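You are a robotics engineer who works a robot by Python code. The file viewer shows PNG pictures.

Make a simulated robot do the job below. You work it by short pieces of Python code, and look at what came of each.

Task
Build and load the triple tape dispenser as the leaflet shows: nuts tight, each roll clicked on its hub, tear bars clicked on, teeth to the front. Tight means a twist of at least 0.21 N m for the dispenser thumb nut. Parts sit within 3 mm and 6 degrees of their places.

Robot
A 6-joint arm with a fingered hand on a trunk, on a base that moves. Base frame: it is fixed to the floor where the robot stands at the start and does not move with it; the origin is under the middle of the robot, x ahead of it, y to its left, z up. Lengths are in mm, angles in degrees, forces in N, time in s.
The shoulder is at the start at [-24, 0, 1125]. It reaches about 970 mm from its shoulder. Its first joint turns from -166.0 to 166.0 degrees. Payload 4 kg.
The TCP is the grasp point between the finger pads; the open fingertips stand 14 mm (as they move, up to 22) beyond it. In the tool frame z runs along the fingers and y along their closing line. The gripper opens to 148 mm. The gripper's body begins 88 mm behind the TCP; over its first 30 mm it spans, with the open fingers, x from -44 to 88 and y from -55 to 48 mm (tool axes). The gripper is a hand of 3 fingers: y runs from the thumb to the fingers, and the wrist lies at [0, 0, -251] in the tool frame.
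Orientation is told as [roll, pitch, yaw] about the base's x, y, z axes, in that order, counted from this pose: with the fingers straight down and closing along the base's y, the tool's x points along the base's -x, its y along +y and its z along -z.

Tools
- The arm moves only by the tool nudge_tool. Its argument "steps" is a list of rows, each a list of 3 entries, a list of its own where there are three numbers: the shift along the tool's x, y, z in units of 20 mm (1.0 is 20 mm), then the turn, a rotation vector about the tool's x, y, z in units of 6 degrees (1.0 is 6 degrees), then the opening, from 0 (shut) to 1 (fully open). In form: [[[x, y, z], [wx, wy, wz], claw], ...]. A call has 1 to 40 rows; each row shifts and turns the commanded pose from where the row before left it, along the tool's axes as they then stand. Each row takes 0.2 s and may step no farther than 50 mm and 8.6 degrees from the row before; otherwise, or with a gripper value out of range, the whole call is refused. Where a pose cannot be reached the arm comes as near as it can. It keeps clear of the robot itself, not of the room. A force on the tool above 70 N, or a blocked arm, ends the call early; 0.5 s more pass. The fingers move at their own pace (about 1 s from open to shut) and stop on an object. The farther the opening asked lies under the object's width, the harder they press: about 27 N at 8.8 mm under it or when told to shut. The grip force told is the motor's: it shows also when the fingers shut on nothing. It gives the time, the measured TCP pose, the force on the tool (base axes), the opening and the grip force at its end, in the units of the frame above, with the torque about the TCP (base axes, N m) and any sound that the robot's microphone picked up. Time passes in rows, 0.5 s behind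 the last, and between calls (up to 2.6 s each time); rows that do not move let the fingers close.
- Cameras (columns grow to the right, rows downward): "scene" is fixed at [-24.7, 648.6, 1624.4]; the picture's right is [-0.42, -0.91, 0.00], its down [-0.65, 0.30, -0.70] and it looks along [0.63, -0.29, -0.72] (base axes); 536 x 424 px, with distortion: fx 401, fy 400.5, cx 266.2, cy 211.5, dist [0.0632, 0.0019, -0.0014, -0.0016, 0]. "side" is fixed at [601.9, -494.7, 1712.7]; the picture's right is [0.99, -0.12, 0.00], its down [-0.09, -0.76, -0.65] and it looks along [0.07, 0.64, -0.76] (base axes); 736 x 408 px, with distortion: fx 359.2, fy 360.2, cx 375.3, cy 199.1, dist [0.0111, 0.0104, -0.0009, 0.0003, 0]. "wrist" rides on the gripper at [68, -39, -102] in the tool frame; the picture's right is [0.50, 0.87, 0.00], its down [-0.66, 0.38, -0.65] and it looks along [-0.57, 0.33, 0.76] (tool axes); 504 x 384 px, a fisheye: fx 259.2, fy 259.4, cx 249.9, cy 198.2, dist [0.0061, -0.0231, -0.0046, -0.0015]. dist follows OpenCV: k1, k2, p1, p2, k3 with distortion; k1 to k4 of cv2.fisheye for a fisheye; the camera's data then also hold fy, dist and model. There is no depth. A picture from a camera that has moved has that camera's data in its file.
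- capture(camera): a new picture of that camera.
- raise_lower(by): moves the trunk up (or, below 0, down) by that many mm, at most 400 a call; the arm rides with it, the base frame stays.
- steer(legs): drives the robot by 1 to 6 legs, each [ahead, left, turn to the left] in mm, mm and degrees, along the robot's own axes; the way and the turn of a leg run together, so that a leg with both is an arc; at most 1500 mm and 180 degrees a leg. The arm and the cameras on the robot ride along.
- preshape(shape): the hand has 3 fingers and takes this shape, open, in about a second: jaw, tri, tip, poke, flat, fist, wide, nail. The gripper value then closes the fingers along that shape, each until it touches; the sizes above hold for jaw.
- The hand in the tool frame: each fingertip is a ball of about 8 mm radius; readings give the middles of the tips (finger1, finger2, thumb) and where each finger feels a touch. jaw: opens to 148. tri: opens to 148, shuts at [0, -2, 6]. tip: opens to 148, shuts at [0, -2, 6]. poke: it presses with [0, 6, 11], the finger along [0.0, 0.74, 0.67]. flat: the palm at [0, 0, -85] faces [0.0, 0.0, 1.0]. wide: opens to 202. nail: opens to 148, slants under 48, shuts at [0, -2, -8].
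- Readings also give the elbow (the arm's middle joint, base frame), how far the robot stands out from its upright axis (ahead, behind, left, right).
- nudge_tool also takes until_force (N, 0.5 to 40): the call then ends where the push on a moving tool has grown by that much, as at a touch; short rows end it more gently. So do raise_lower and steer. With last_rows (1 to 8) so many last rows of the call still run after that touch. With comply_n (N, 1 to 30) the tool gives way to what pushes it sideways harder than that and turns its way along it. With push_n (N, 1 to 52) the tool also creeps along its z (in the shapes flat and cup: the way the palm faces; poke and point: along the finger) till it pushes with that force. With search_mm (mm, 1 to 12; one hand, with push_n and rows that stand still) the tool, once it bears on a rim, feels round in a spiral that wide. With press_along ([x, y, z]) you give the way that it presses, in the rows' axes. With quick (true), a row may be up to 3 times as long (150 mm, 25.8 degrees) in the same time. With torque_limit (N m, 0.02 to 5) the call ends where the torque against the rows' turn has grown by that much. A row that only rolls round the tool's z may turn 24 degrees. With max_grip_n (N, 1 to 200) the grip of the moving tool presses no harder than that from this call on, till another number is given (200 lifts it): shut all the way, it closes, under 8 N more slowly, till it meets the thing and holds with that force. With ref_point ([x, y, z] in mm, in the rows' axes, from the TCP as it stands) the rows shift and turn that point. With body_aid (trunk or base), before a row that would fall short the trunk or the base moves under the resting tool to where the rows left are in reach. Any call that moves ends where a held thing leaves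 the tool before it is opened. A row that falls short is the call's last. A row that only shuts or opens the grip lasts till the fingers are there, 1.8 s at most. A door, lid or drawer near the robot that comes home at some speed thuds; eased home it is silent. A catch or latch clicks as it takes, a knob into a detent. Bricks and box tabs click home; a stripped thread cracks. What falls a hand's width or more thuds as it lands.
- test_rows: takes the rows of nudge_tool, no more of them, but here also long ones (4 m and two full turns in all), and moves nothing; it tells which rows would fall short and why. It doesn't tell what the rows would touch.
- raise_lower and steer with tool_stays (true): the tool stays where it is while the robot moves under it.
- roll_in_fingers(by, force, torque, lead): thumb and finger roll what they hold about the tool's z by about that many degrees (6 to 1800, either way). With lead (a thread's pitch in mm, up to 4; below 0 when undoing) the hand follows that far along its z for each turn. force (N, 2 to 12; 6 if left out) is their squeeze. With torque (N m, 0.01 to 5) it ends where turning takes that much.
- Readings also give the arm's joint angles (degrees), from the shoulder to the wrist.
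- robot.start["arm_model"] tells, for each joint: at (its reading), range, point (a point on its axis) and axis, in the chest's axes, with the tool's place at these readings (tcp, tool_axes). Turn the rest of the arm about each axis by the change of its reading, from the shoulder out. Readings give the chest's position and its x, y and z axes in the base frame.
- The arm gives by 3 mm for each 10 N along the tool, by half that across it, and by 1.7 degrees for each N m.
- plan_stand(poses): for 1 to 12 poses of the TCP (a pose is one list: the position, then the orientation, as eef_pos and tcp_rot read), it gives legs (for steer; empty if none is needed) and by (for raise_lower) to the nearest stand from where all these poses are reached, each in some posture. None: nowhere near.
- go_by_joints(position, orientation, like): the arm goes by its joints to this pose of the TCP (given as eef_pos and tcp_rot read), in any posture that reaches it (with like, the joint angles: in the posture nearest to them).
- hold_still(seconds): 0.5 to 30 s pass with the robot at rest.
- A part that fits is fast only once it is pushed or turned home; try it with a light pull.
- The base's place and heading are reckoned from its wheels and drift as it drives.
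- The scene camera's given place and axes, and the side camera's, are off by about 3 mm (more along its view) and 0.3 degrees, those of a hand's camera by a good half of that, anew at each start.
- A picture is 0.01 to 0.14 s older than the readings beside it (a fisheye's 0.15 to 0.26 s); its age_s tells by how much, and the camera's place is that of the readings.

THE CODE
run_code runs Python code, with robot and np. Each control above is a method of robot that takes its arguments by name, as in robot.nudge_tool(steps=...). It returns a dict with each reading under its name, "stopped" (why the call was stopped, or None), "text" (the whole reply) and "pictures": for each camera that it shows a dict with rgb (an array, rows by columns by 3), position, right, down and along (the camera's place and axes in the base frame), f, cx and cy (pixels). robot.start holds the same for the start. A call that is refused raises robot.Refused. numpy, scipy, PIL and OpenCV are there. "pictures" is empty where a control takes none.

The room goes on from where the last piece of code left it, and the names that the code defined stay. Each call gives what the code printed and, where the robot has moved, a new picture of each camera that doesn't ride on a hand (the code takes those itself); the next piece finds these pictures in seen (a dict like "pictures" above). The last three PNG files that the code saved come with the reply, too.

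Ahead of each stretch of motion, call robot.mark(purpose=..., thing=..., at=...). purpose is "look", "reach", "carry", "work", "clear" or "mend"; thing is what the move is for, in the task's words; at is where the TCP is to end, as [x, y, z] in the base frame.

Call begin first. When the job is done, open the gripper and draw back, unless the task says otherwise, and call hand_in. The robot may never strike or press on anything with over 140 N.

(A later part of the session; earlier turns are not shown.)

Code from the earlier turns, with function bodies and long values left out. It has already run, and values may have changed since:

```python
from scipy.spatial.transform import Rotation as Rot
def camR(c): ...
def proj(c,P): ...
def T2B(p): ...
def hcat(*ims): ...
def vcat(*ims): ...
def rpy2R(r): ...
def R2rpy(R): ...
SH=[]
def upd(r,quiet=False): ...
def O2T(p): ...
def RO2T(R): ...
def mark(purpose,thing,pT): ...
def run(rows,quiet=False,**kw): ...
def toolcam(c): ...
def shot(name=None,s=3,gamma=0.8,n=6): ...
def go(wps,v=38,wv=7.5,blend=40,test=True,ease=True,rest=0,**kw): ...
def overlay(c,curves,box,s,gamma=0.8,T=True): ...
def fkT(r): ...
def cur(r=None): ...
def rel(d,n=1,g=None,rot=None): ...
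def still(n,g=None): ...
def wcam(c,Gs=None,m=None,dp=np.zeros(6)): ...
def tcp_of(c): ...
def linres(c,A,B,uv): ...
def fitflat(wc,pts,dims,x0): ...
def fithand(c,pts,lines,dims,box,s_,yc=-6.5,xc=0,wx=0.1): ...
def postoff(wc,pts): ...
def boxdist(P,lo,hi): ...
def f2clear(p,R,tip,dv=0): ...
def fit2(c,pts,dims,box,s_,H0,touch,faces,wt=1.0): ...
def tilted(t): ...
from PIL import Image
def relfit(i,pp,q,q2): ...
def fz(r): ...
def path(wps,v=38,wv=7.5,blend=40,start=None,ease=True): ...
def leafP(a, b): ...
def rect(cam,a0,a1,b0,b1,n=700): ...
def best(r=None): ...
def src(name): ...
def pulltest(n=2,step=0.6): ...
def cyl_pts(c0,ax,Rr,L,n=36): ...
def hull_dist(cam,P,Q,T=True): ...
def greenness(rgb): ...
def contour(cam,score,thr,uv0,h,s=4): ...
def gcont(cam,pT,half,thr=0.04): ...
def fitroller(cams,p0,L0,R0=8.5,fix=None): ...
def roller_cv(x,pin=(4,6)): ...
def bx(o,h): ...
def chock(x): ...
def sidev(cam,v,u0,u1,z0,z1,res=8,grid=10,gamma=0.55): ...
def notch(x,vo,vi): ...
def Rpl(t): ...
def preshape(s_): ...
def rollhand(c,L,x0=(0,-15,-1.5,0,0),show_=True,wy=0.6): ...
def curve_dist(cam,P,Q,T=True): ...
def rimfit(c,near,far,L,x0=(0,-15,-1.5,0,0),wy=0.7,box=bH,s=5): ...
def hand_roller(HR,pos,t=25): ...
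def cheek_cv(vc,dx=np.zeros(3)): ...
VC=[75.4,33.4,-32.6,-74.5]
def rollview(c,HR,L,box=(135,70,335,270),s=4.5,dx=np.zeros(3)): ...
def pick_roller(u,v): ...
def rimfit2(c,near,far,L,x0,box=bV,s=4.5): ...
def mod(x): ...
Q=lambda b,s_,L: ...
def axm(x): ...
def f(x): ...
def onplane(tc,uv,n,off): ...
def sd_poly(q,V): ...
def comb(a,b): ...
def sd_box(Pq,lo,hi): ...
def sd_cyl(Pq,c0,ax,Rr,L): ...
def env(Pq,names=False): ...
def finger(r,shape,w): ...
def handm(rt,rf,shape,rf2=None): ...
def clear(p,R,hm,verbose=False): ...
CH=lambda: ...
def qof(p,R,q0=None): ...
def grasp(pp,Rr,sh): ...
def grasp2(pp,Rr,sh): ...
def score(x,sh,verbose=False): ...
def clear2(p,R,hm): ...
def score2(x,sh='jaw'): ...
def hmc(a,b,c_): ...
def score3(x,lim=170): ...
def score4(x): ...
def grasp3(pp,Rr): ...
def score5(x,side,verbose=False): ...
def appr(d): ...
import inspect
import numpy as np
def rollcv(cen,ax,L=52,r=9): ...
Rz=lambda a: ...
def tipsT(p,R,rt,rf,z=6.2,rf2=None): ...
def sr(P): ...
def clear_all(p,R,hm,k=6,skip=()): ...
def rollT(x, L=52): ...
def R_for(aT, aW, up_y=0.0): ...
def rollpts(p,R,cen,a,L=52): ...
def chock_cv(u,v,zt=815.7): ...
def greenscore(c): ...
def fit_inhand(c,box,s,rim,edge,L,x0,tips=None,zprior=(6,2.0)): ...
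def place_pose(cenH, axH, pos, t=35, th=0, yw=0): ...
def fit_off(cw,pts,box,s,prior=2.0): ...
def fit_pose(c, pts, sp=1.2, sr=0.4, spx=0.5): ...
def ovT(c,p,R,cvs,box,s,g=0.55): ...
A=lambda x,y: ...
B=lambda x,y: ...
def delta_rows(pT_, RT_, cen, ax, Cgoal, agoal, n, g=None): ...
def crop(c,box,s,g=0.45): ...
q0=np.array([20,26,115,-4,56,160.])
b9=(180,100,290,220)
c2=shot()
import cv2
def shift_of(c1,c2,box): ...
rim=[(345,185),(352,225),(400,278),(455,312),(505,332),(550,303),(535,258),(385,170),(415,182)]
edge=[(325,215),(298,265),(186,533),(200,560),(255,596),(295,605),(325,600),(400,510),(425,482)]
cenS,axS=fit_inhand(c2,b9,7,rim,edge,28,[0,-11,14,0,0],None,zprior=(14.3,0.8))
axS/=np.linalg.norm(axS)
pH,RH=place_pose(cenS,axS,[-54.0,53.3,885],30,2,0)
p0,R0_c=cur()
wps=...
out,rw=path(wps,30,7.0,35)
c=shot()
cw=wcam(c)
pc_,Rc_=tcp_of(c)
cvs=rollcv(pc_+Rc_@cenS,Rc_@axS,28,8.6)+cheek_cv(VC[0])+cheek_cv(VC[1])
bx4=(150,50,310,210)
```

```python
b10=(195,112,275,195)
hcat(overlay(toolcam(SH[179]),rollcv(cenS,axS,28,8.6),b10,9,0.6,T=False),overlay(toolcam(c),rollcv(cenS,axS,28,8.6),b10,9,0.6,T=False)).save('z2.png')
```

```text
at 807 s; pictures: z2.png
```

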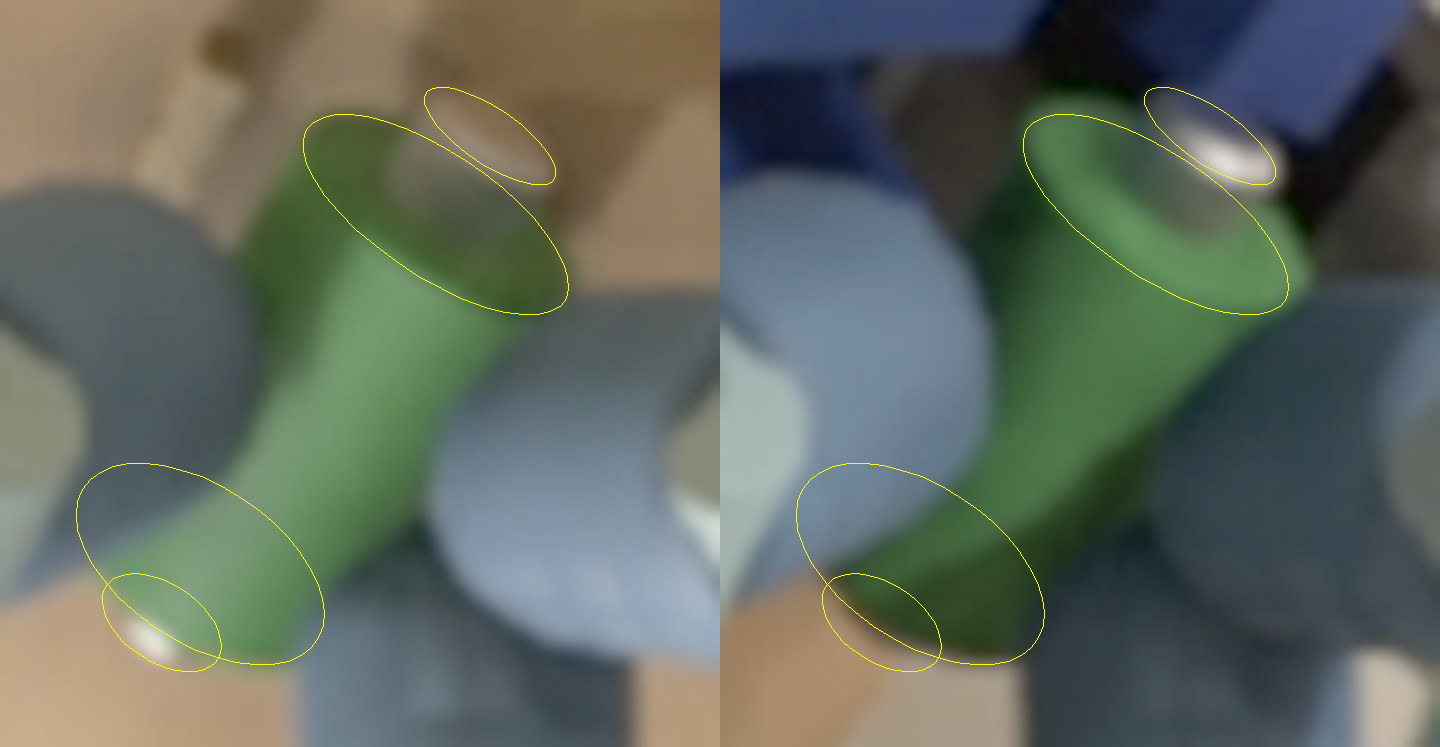

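```python
r=run(rel([-0.2,-0.5,-5],2)+rel([0,0,-7],7),until_force=1.4)
c=shot();cw=wcam(c);pc_,Rc_=tcp_of(c);print('roller',pc_+Rc_@cenS,Rc_@axS)
cvs=rollcv(pc_+Rc_@cenS,Rc_@axS,28,8.6)+cheek_cv(VC[0])+cheek_cv(VC[1])
hcat(overlay(cw,cvs,bx4,4.6,0.5),overlay(toolcam(c),rollcv(cenS,axS,28,8.6),b10,9,0.6,T=False)).save('z2.png')
```

```text
t 808.7 T pos [-57.7  53.4 897.4] rpy [30.5 -2.7 92.1] F(T) [0.9 1.4 0.9] M(T) [-0.02  0.01  0.  ] w 14.9 grip 7.3 stop: stopped in row 6: the force on the tool changed by as much as was asked; the commanded pose now lies on the row's line, as far along as the tool got
   tips [[5.6, 2.8, 5.3], [-5.6, 1.5, 4.9], [-0.6, -22.5, 5.0]] q [10.8, 30.6, 0.0, 112.8, -4.8, 59.3, 167.4] {'touch': [None, None, [-0.2, -19.6, 8.4]], "joints allow a turn about the tool's z of": [0.0, -340.0], 'stops so far': 1, 'stopped in row 6': "the force on the tool changed by as much as was asked; the commanded pose now lies on the row's line, as far along as the tool got"}
shot 181 6 cam [654.5 208.6 962.9]
roller [-53.83  53.52 879.95] [ 0.   -1.   -0.03]
at 809 s; pictures: scene, side, z2.png
```

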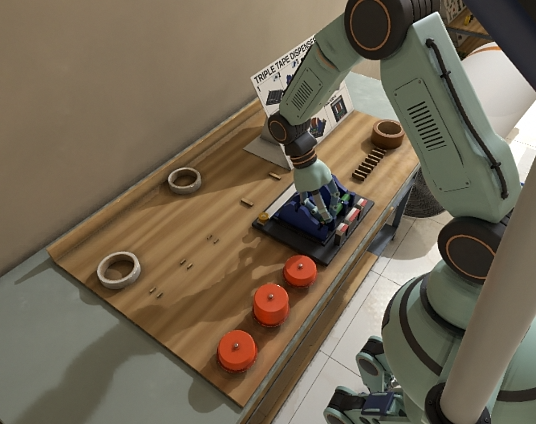

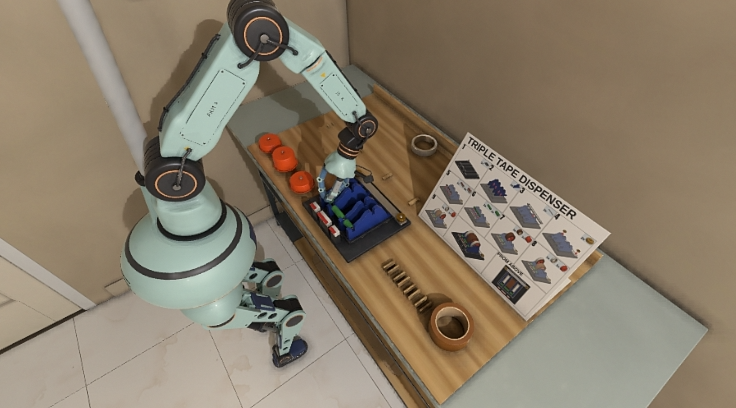

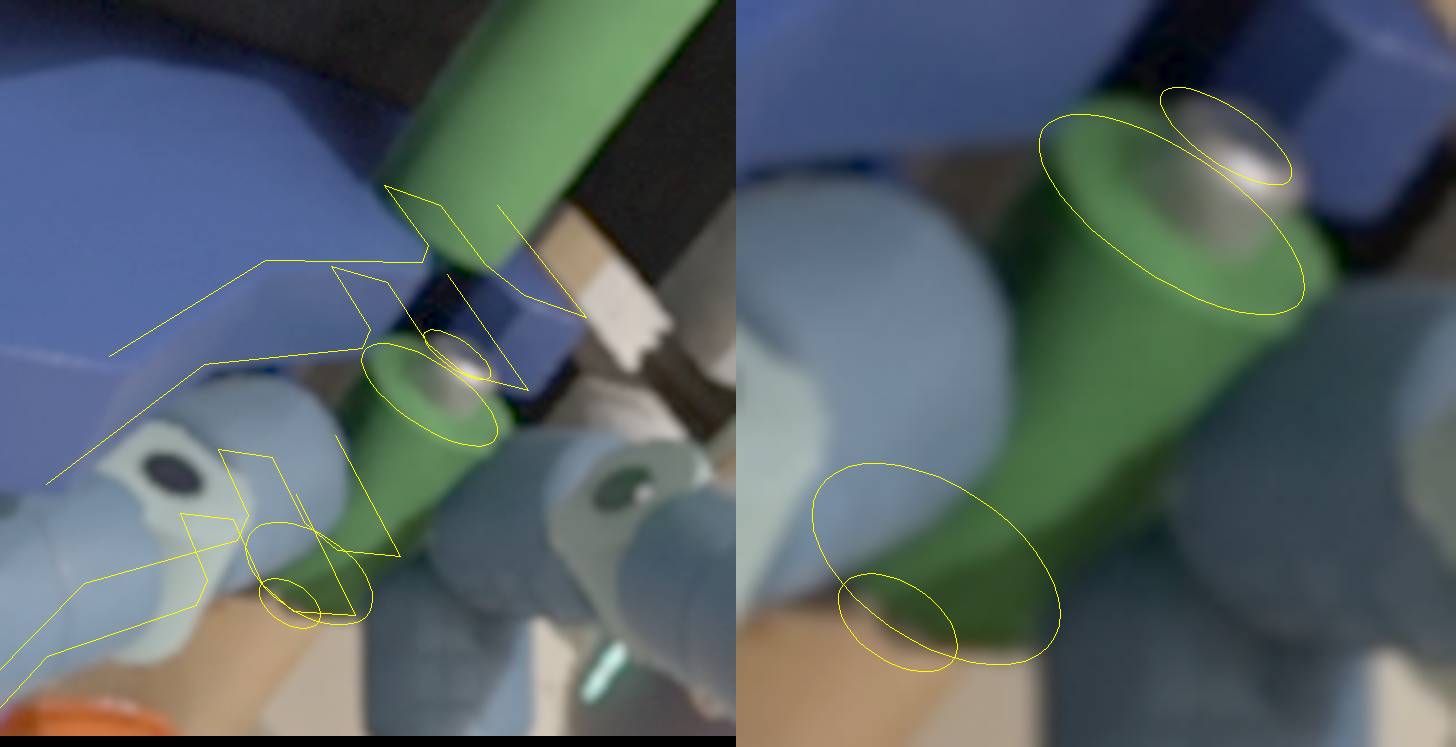

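```python
r=run(rel([0,0.5,0.4],1)+rel([0,0.6,0],1)+still(2))
print(RO2T(np.eye(3))@np.array(r.get('mean force',[0,0,0])))
c=shot();cw=wcam(c);pc_,Rc_=tcp_of(c);print('roller',pc_+Rc_@cenS,Rc_@axS)
hcat(*[overlay(toolcam(k),rollcv(cenS,axS,28,8.6),b10,6.5,0.6,T=False) for k in SH[-3:]]).save('z2.png')
```

```text
t 809.6 T pos [-56.7  53.1 899. ] rpy [30.5 -2.7 92.1] F(T) [-0.2 -0.7  0.1] M(T) [-0.01  0.02  0.01] w 14.9 grip 7.2 stop: None
   tips [[5.6, 2.8, 5.3], [-5.6, 1.5, 4.9], [-0.6, -22.5, 5.0]] q [10.7, 30.6, 0.0, 112.7, -4.8, 59.5, 167.4] {'mean force': [-0.68, -0.28, 0.29], 'touch': [None, None, [0.3, -19.7, 7.9]], "joints allow a turn about the tool's z of": [0.0, -340.0], 'stops so far': 1}
[-0.73  0.1   0.29]
shot 182 6 cam [657.  210.2 963.4]
roller [-52.38  53.32 881.24] [ 0.   -1.   -0.03]
at 810 s; pictures: scene, side, z2.png
```

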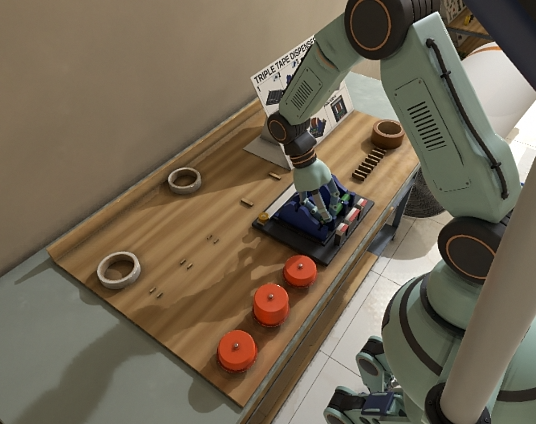

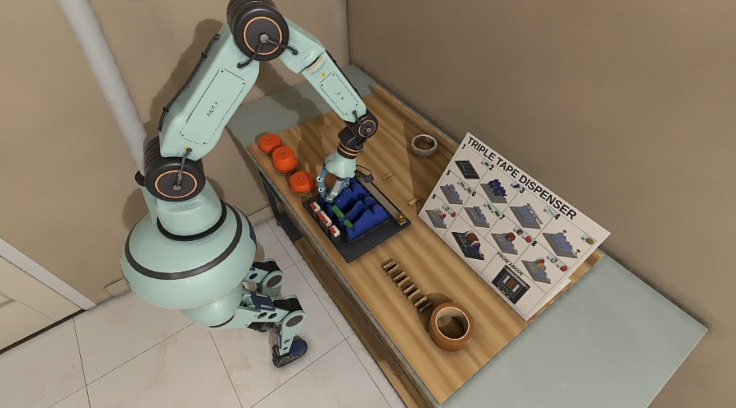

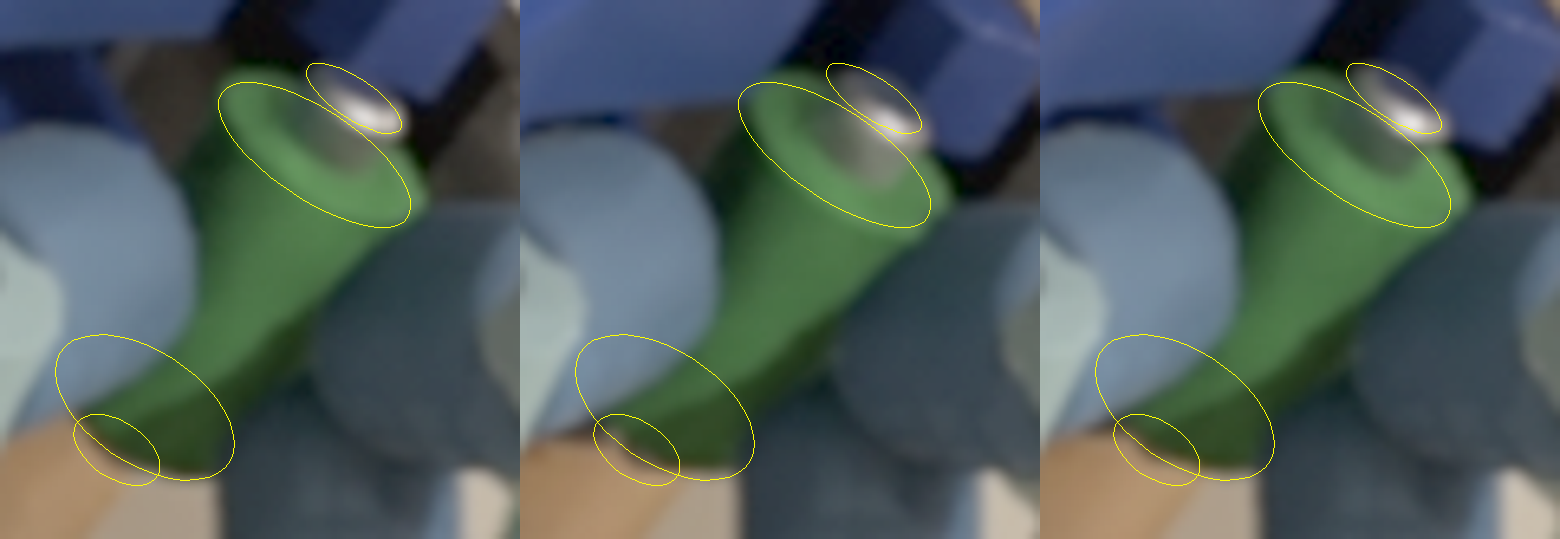

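```python
r=run(rel([-0.3,0,-7],8),until_force=1.4)
c=shot();cw=wcam(c);pc_,Rc_=tcp_of(c);print('roller',pc_+Rc_@cenS,Rc_@axS)
hcat(*[overlay(toolcam(k),rollcv(cenS,axS,28,8.6),b10,9,0.6,T=False) for k in SH[-2:]]).save('z2.png')
```

```text
t 810.9 T pos [-57.   53.5 896.8] rpy [30.5 -2.7 92.1] F(T) [1.3 0.9 0.5] M(T) [ 0.02  0.03 -0.04] w 14.8 grip 6.8 stop: stopped in row 4: the force on the tool changed by as much as was asked; the commanded pose now lies on the row's line, as far along as the tool got
   tips [[5.9, 2.3, 5.5], [-5.6, 1.5, 4.9], [-0.2, -22.0, 4.5]] q [10.7, 30.7, 0.0, 112.8, -4.8, 59.2, 167.4] {'touch': [None, None, [0.0, -18.7, 8.3]], "joints allow a turn about the tool's z of": [0.0, -340.0], 'stops so far': 1, 'stopped in row 4': "the force on the tool changed by as much as was asked; the commanded pose now lies on the row's line, as far along as the tool got"}
shot 183 6 cam [656.3 208.8 961.9]
roller [-52.91  53.44 879.26] [ 0.   -1.   -0.03]
at 811 s; pictures: scene, side, z2.png
```

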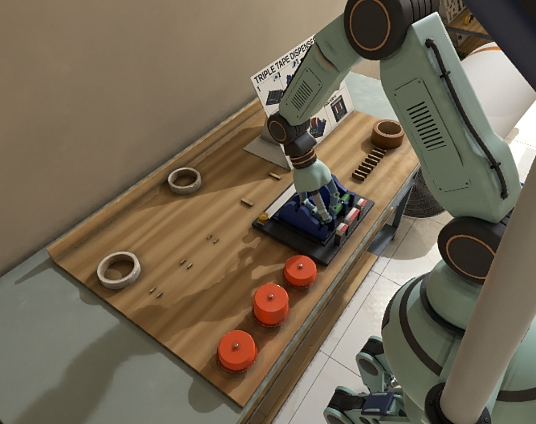

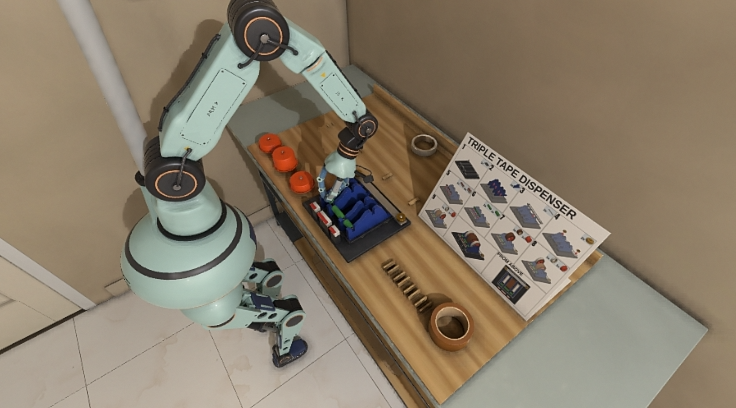

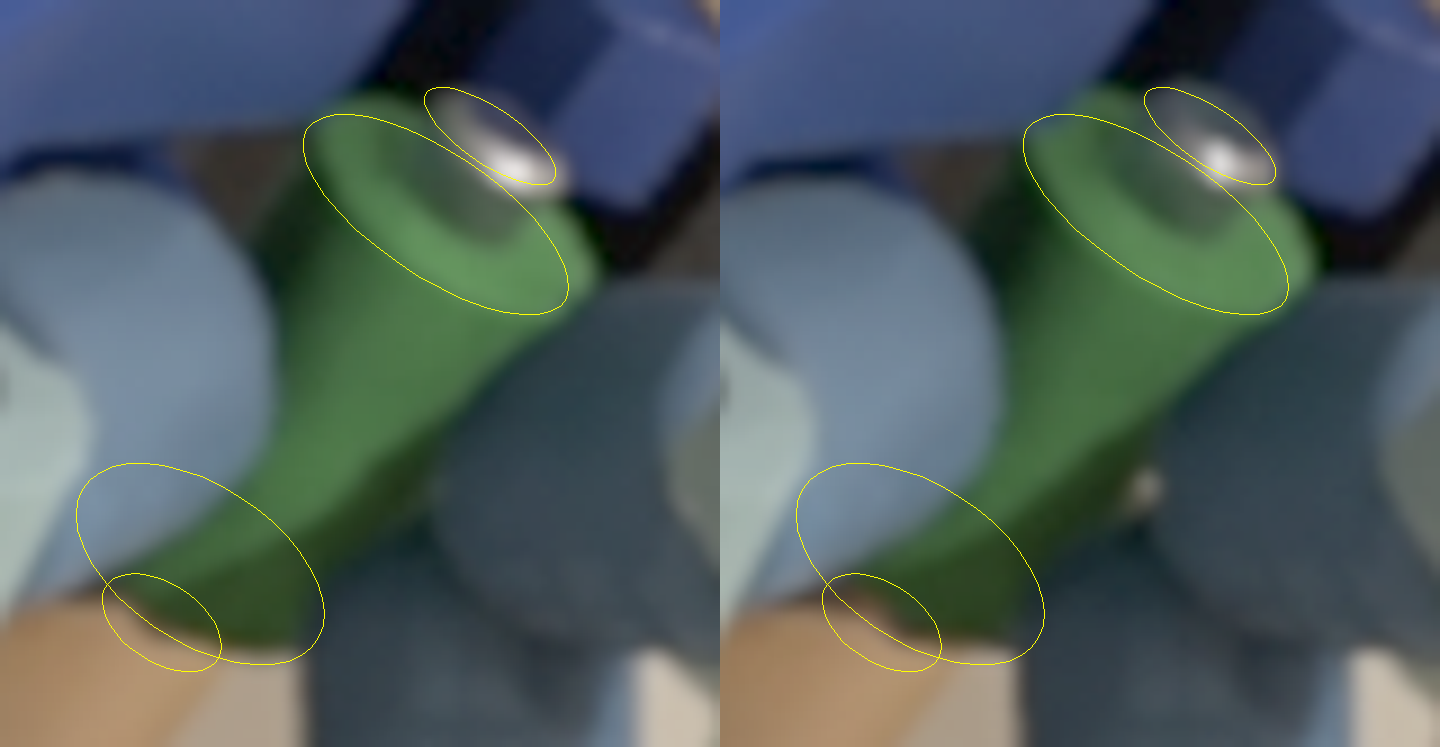

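```python
b11=(165,65,295,150)
ims=[overlay(toolcam(SH[i]),[],b11,9,0.45,T=False) for i in (181,183)]
vcat(*ims).save('z2.png')
for i in (180,181,182,183):
    rr=SH[i]['r'];print(i,tcp_of(SH[i])[0],O2T(np.array(rr['eef_pos'])),O2T(fkT(rr)+[0.55,-0.45,0]))
for bb in [(240,95,285,125),(160,100,215,125),(235,55,290,100)]:
    print(bb,[shift_of(SH[181],SH[i],bb) for i in (182,183)])
```

```text
180 [-56.9   53.55 904.19] [-56.8   53.36 904.1 ] [-56.68  53.98 904.81]
181 [-57.72  53.45 897.61] [-58.52  53.78 895.6 ] [-57.17  53.07 898.65]
182 [-56.25  53.26 898.9 ] [-56.39  52.08 898.6 ] [-56.96  53.7  899.21]
183 [-56.79  53.35 896.92] [-56.92  52.96 895.3 ] [-57.01  53.8  897.8 ]
(240, 95, 285, 125) [(array([ 0.23, -1.4 ], dtype=float32), 0.99), (array([ 1.41, -0.54], dtype=float32), 0.971)]
(160, 100, 215, 125) [(array([ 1.26, -1.72], dtype=float32), 0.92), (array([-0.14,  4.8 ], dtype=float32), 0.729)]
(235, 55, 290, 100) [(array([ 0.39, -1.54], dtype=float32), 0.99), (array([ 2.07, -0.49], dtype=float32), 0.99)]
at 811 s; pictures: z2.png
```

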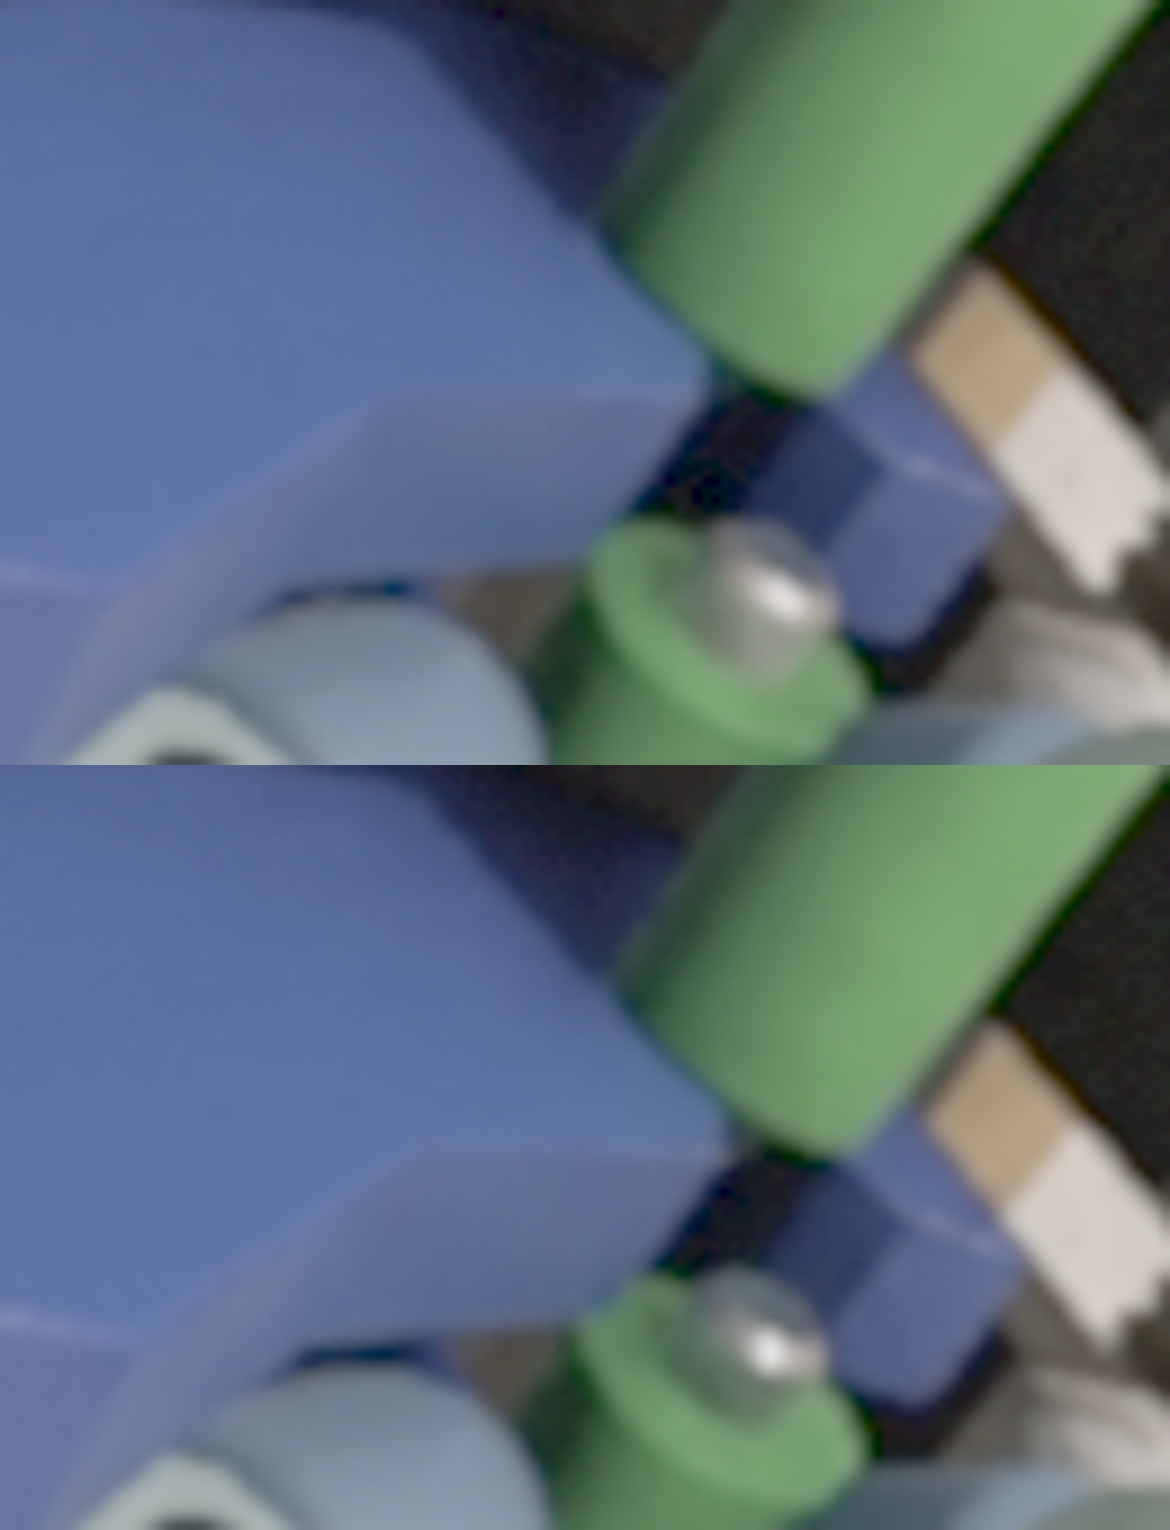

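```python
rim=[(308,150),(330,195),(380,250),(440,292),(500,318),(550,318),(588,295),(596,255),(570,210),(385,88),(420,92)]
edge=[(285,175),(250,240),(135,585),(170,615),(230,640),(290,643),(345,575),(395,515),(430,460)]
cenS2,axS2=fit_inhand(SH[183],b10,9,rim,edge,28,[0,-11,14,0,0],None,zprior=(14.5,0.8))
rim=[(298,135),(315,180),(365,235),(430,282),(500,315),(555,315),(585,290),(585,255),(555,205),(345,92),(400,98)]
edge=[(280,175),(250,235),(100,575),(135,615),(200,650),(265,660),(345,580),(400,515),(440,450)]
cenS1,axS1=fit_inhand(SH[180],b10,9,rim,edge,28,[0,-11,14,0,0],None,zprior=(14.0,0.8))
pc_,Rc_=tcp_of(SH[183]);print(pc_+Rc_@cenS2,Rc_@axS2,Rc_@axS1)
hcat(overlay(toolcam(SH[180]),rollcv(cenS1,axS1,28,8.8),b10,9,0.6,T=False),overlay(toolcam(SH[183]),rollcv(cenS2,axS2,28,8.8),b10,9,0.6,T=False)).save('z2.png')
```

```text
cen [  2.87 -12.56  12.73] a [ 0.99  0.06 -0.11] r 8.779702000969495 rms 0.79 sd [0.26 0.13 0.47 0.01 0.01 0.07]
cen [  2.58 -12.98  11.72] a [ 1.    0.06 -0.06] r 8.813769750421137 rms 0.83 sd [0.26 0.12 0.45 0.01 0.01 0.07]
[-52.35  51.44 879.47] [ 0.05 -1.    0.08] [ 0.01 -1.    0.03]
at 811 s; pictures: z2.png
```

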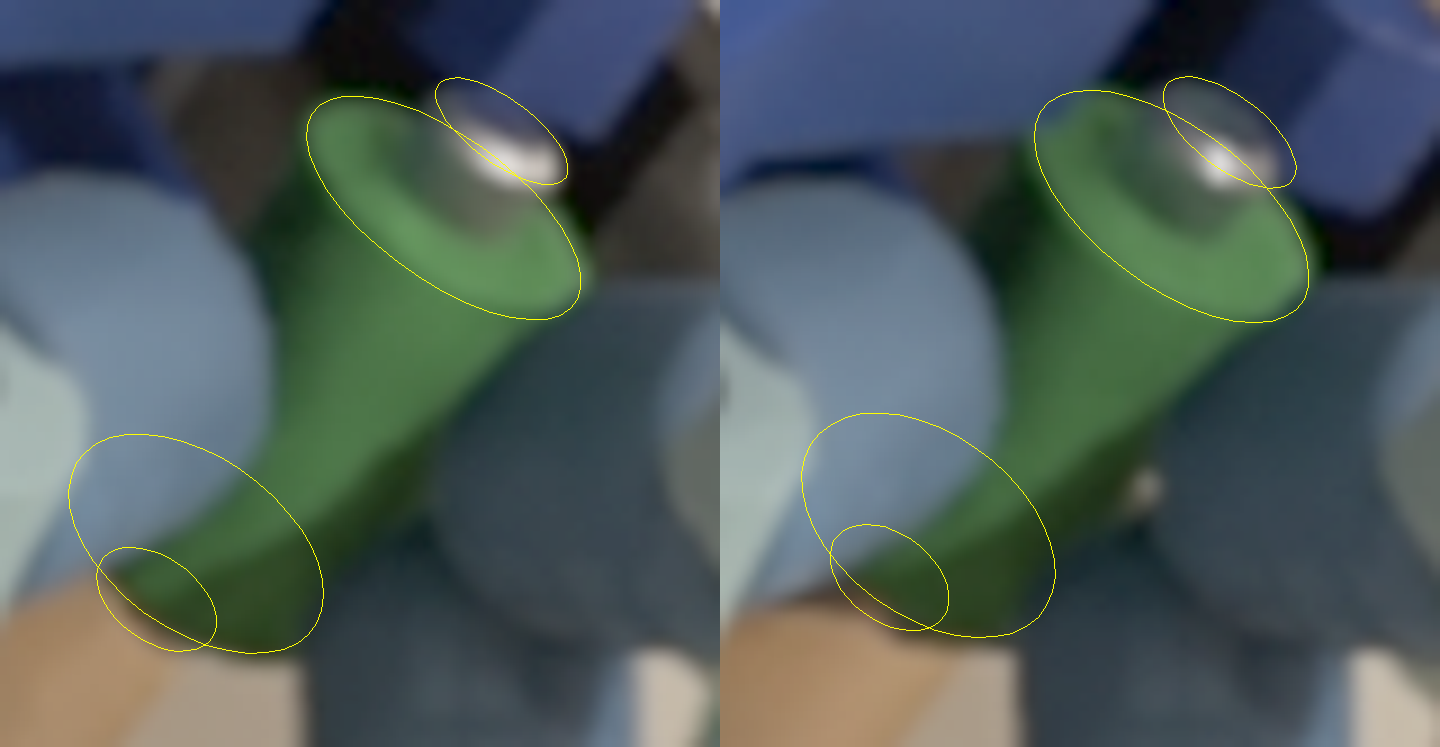

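```python
C=pc_+Rc_@cenS2
rot=np.array([3.0,0,-1.8]);Rd=Rot.from_rotvec(np.radians(rot)).as_matrix()
print(Rd@Rc_@axS2)
pn=C+[-0.2,0.9,0.8]+Rd@(pc_-C)
print(pn-pc_,clear_all(pn+[0,0.6,-11],Rd@Rc_,handm(23,7,'jaw'),3),qof(pn+[0,0,-11],Rd@Rc_,q0)[0][5])
r=run(rel([0,0.6,0.6],1)+rel(pn-pc_-[0,0.6,0.6],3,rot=rot)+still(2))
print(RO2T(np.eye(3))@np.array(r.get('mean force',[0,0,0])))
c=shot();cw=wcam(c);pc_,Rc_=tcp_of(c);print('roller',pc_+Rc_@cenS2,Rc_@axS2)
hcat(*[overlay(toolcam(k),rollcv(cenS2,axS2,28,8.8),(195,95,285,195),8,0.6,T=False) for k in SH[-2:]]).save('z2.png')
```

```text
[ 0.01 -1.    0.03]
[-0.15  0.12  0.88] [(3.0, 't10', 'cheek33'), (4.6, 'a0', 'cheek33'), (4.8, 't4', 'cheek75')] 164.1818949573378
t 812.5 T pos [-56.3  54.  899.1] rpy [30.1 -5.6 90.3] F(T) [1.  0.2 0.6] M(T) [-0.02  0.01 -0.01] w 14.8 grip 3.3 stop: None
   tips [[5.7, 0.6, 5.2], [-6.1, 0.5, 5.2], [0.9, -21.1, 3.8]] q [12.5, 30.7, 0.0, 112.3, -1.6, 59.9, 164.2] {'mean force': [1.28, 0.6, 0.93], 'touch': [None, None, [0.9, -17.7, 10.5]], "joints allow a turn about the tool's z of": [0.0, -330.0], 'stops so far': 1}
[ 1.41 -0.12  0.93]
shot 184 6 cam [657.2 203.1 960.6]
roller [-51.63  52.76 881.62] [ 0.01 -1.    0.03]
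at 813 s; pictures: scene, side, z2.png
```

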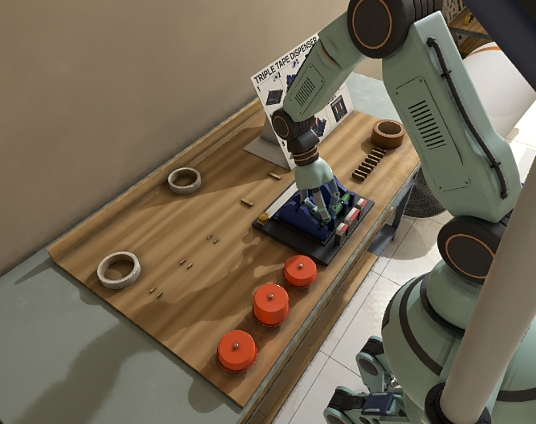

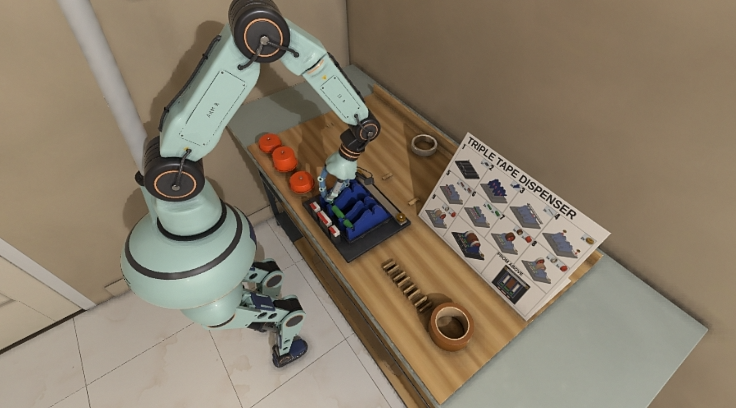

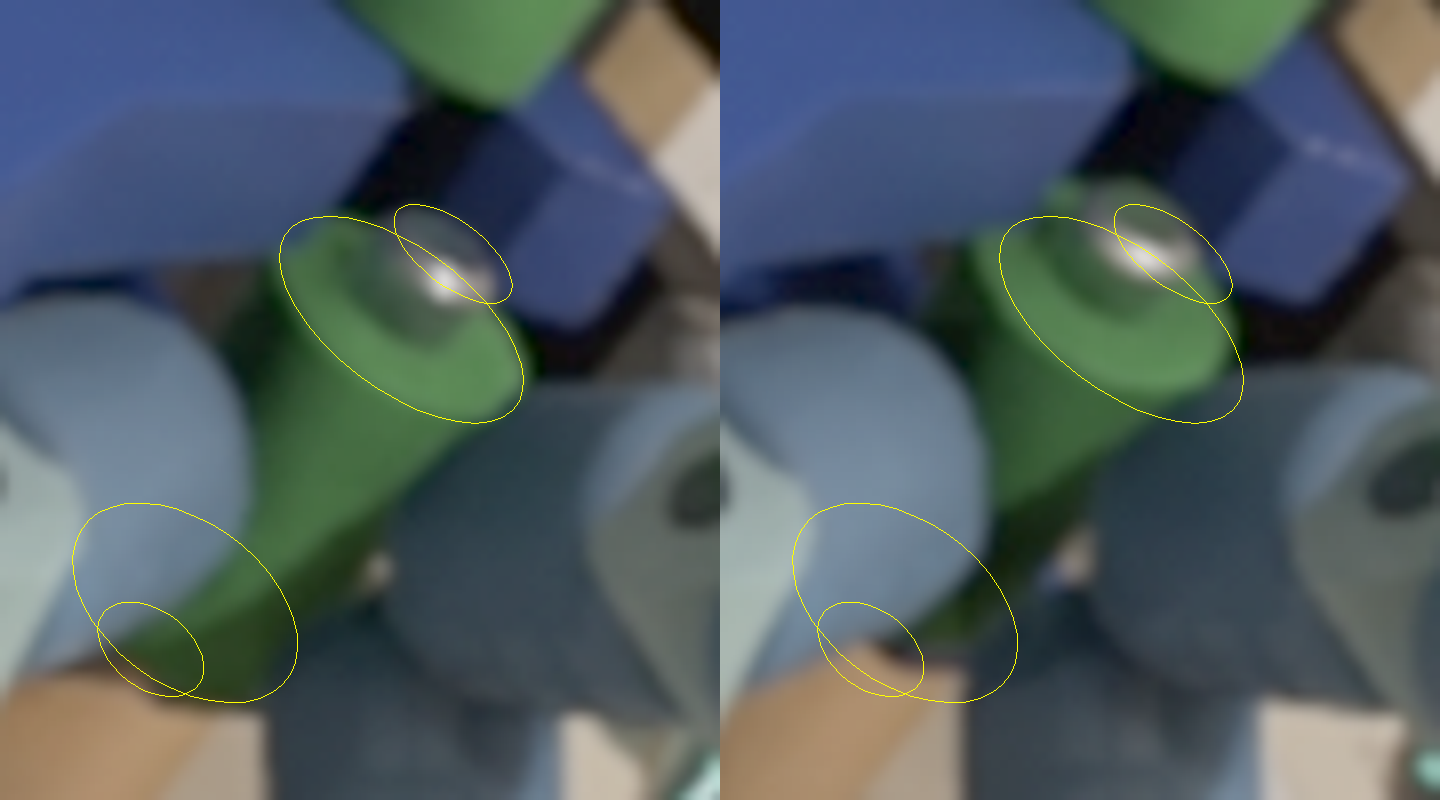

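```python
b12=(200,95,290,190)
hcat(overlay(toolcam(c),[],b12,9,0.42,T=False),overlay(cw,cheek_cv(VC[0])+cheek_cv(VC[1])+rollcv([-54.4,54.4,875],[0,-1,0],28,8.8),b12,9,0.42)).save('z2.png')
```

```text
at 813 s; pictures: z2.png
```

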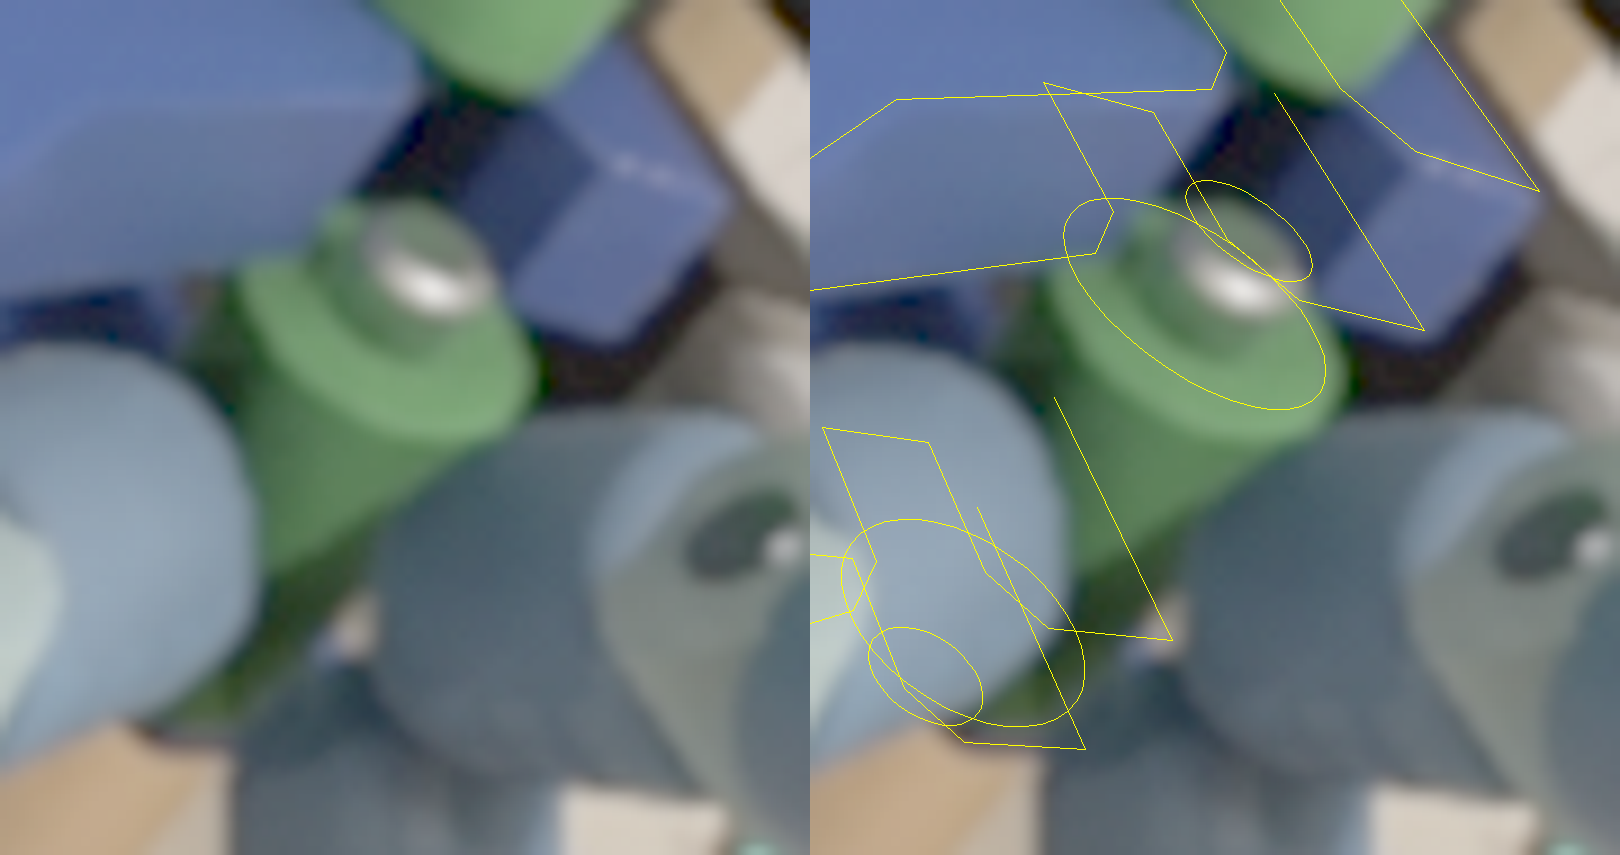

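```python
mark('work','short roller',cur()[0]+[0,1.5,-0.5])
r=run(rel([0,1.5,-0.4],4)+still(2),until_force=4)
print(RO2T(np.eye(3))@np.array(r.get('mean force',[0,0,0])),r.get('heard'))
c=shot();cw=wcam(c);pc_,Rc_=tcp_of(c)
b12=(190,85,290,190)
hcat(overlay(toolcam(c),[],b12,8,0.42,T=False),overlay(cw,cheek_cv(VC[0])+cheek_cv(VC[1])+rollcv([-54.4,54.4,862],[0,-1,0],28,8.8),b12,8,0.42)).save('z2.png')
```

```text
t 814.3 T pos [-57.2  57.  897.1] rpy [30.1 -5.5 90.3] F(T) [0.  0.4 0.4] M(T) [-0.05  0.02 -0.03] w 3.2 grip 0.0 stop: stopped in row 6: the held thing left the tool; the commanded pose is now the measured one
   tips [[6.0, 2.3, 6.8], [-6.3, 2.6, 7.3], [0.8, -15.5, 6.1]] q [12.2, 30.8, 0.0, 112.6, -1.5, 59.6, 164.4] {'mean force': [0.55, -0.63, -0.06], "joints allow a turn about the tool's z of": [0.0, -330.0], 'stops so far': 1, 'stopped in row 6': 'the held thing left the tool; the commanded pose is now the measured one'}
[ 0.16 -0.82 -0.06] None
shot 185 6 cam [654.3 204.7 958.8]
at 814 s; pictures: scene, side, z2.png
```

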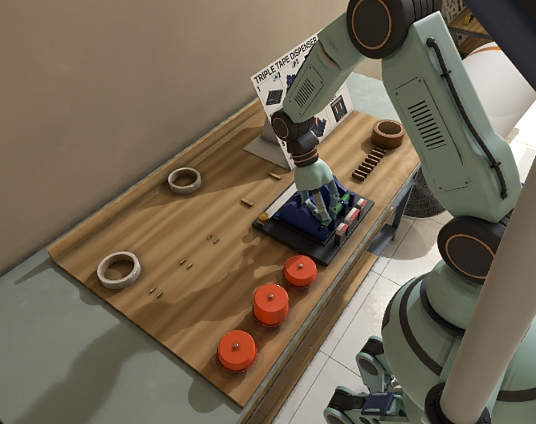

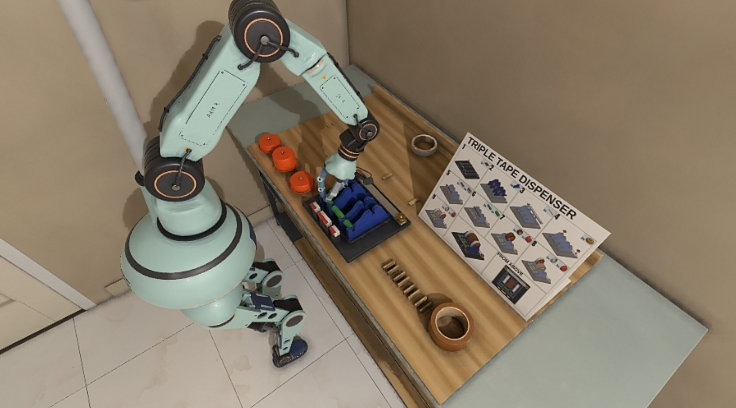

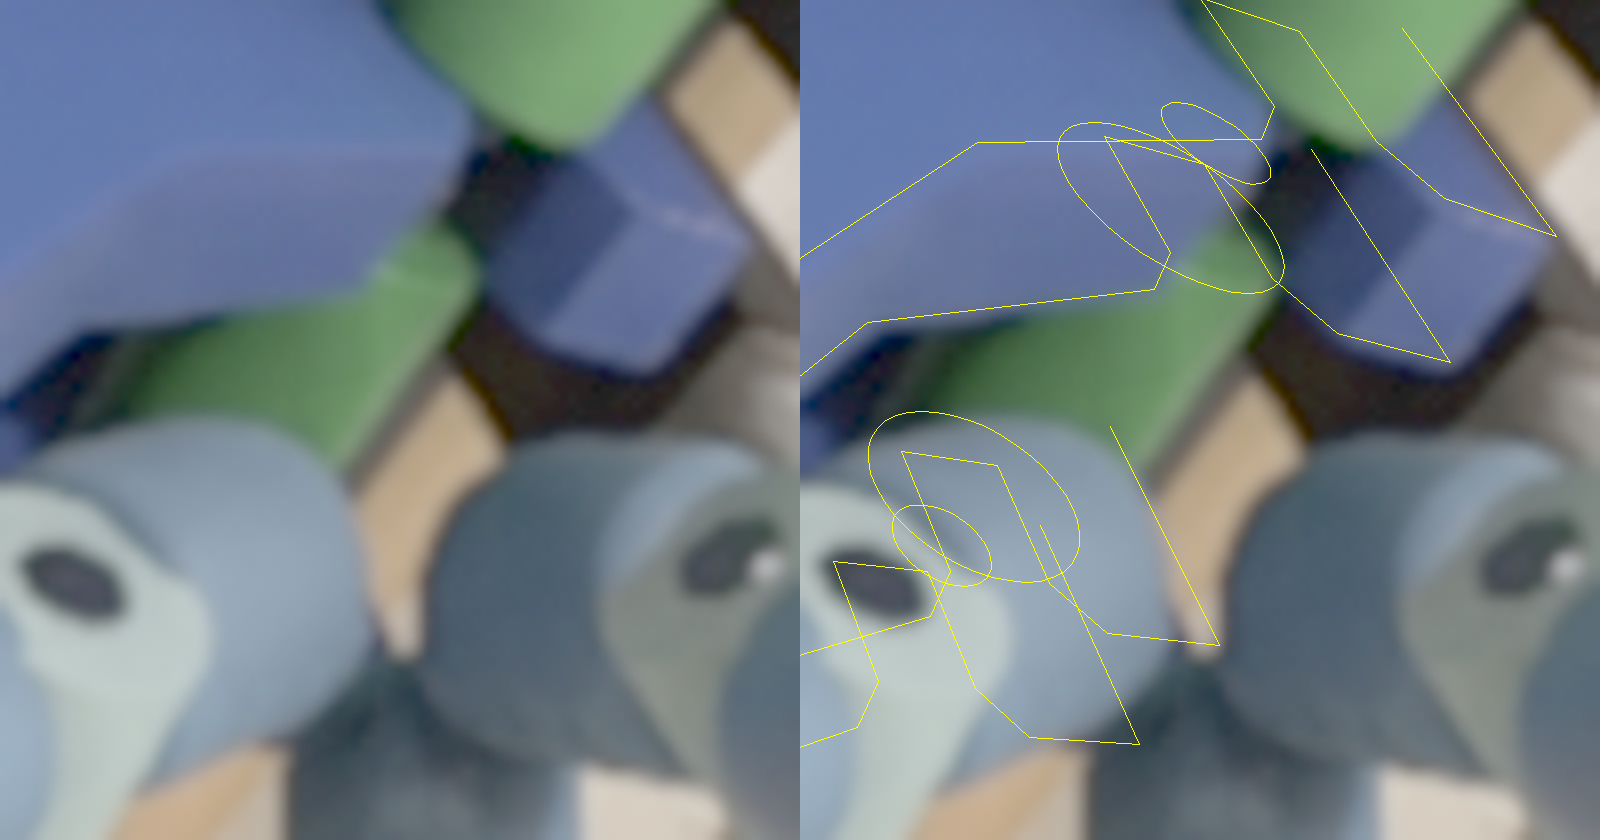

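```python
import os
print([f for f in os.listdir('.') if f.endswith('.png')][:80])
LC=np.array([235,-332,941.])
L=[]
for i,c_ in enumerate(SH):
    try:
        k=wcam(c_);uv=proj(k,T2B(LC));d=np.linalg.norm(T2B(LC)-k['position'])
        X=(T2B(LC)-k['position'])@camR(k).T
        if 0<uv[0]<504 and 0<uv[1]<330 and X[2]>0 and d<520: L.append((round(d),i,uv.round().tolist()))
    except Exception as e: pass
print(sorted(L)[:20])
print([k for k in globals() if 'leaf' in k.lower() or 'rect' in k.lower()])
```

```text
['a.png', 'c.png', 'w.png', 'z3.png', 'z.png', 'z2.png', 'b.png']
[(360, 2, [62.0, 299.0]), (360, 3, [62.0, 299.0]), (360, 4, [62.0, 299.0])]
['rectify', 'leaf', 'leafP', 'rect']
at 814 s; pictures: none, as the robot has not moved
```

```python
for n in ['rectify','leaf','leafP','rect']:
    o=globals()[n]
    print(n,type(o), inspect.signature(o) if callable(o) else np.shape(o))
print(src('rectify'),src('leaf'),src('leafP'))
ims=[]
for i in range(0,8):
    ims.append(Image.fromarray(np.asarray(SH[i]['rgb']).astype(np.uint8)).resize((378,288)))
vcat(hcat(*ims[:4]),hcat(*ims[4:])).save('z2.png')
```

```text
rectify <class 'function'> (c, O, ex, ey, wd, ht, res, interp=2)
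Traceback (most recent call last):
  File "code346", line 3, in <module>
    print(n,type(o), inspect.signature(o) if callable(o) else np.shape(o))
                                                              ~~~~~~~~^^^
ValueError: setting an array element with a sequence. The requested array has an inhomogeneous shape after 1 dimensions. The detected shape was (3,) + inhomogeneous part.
at 814 s; pictures: none, as the robot has not moved
```

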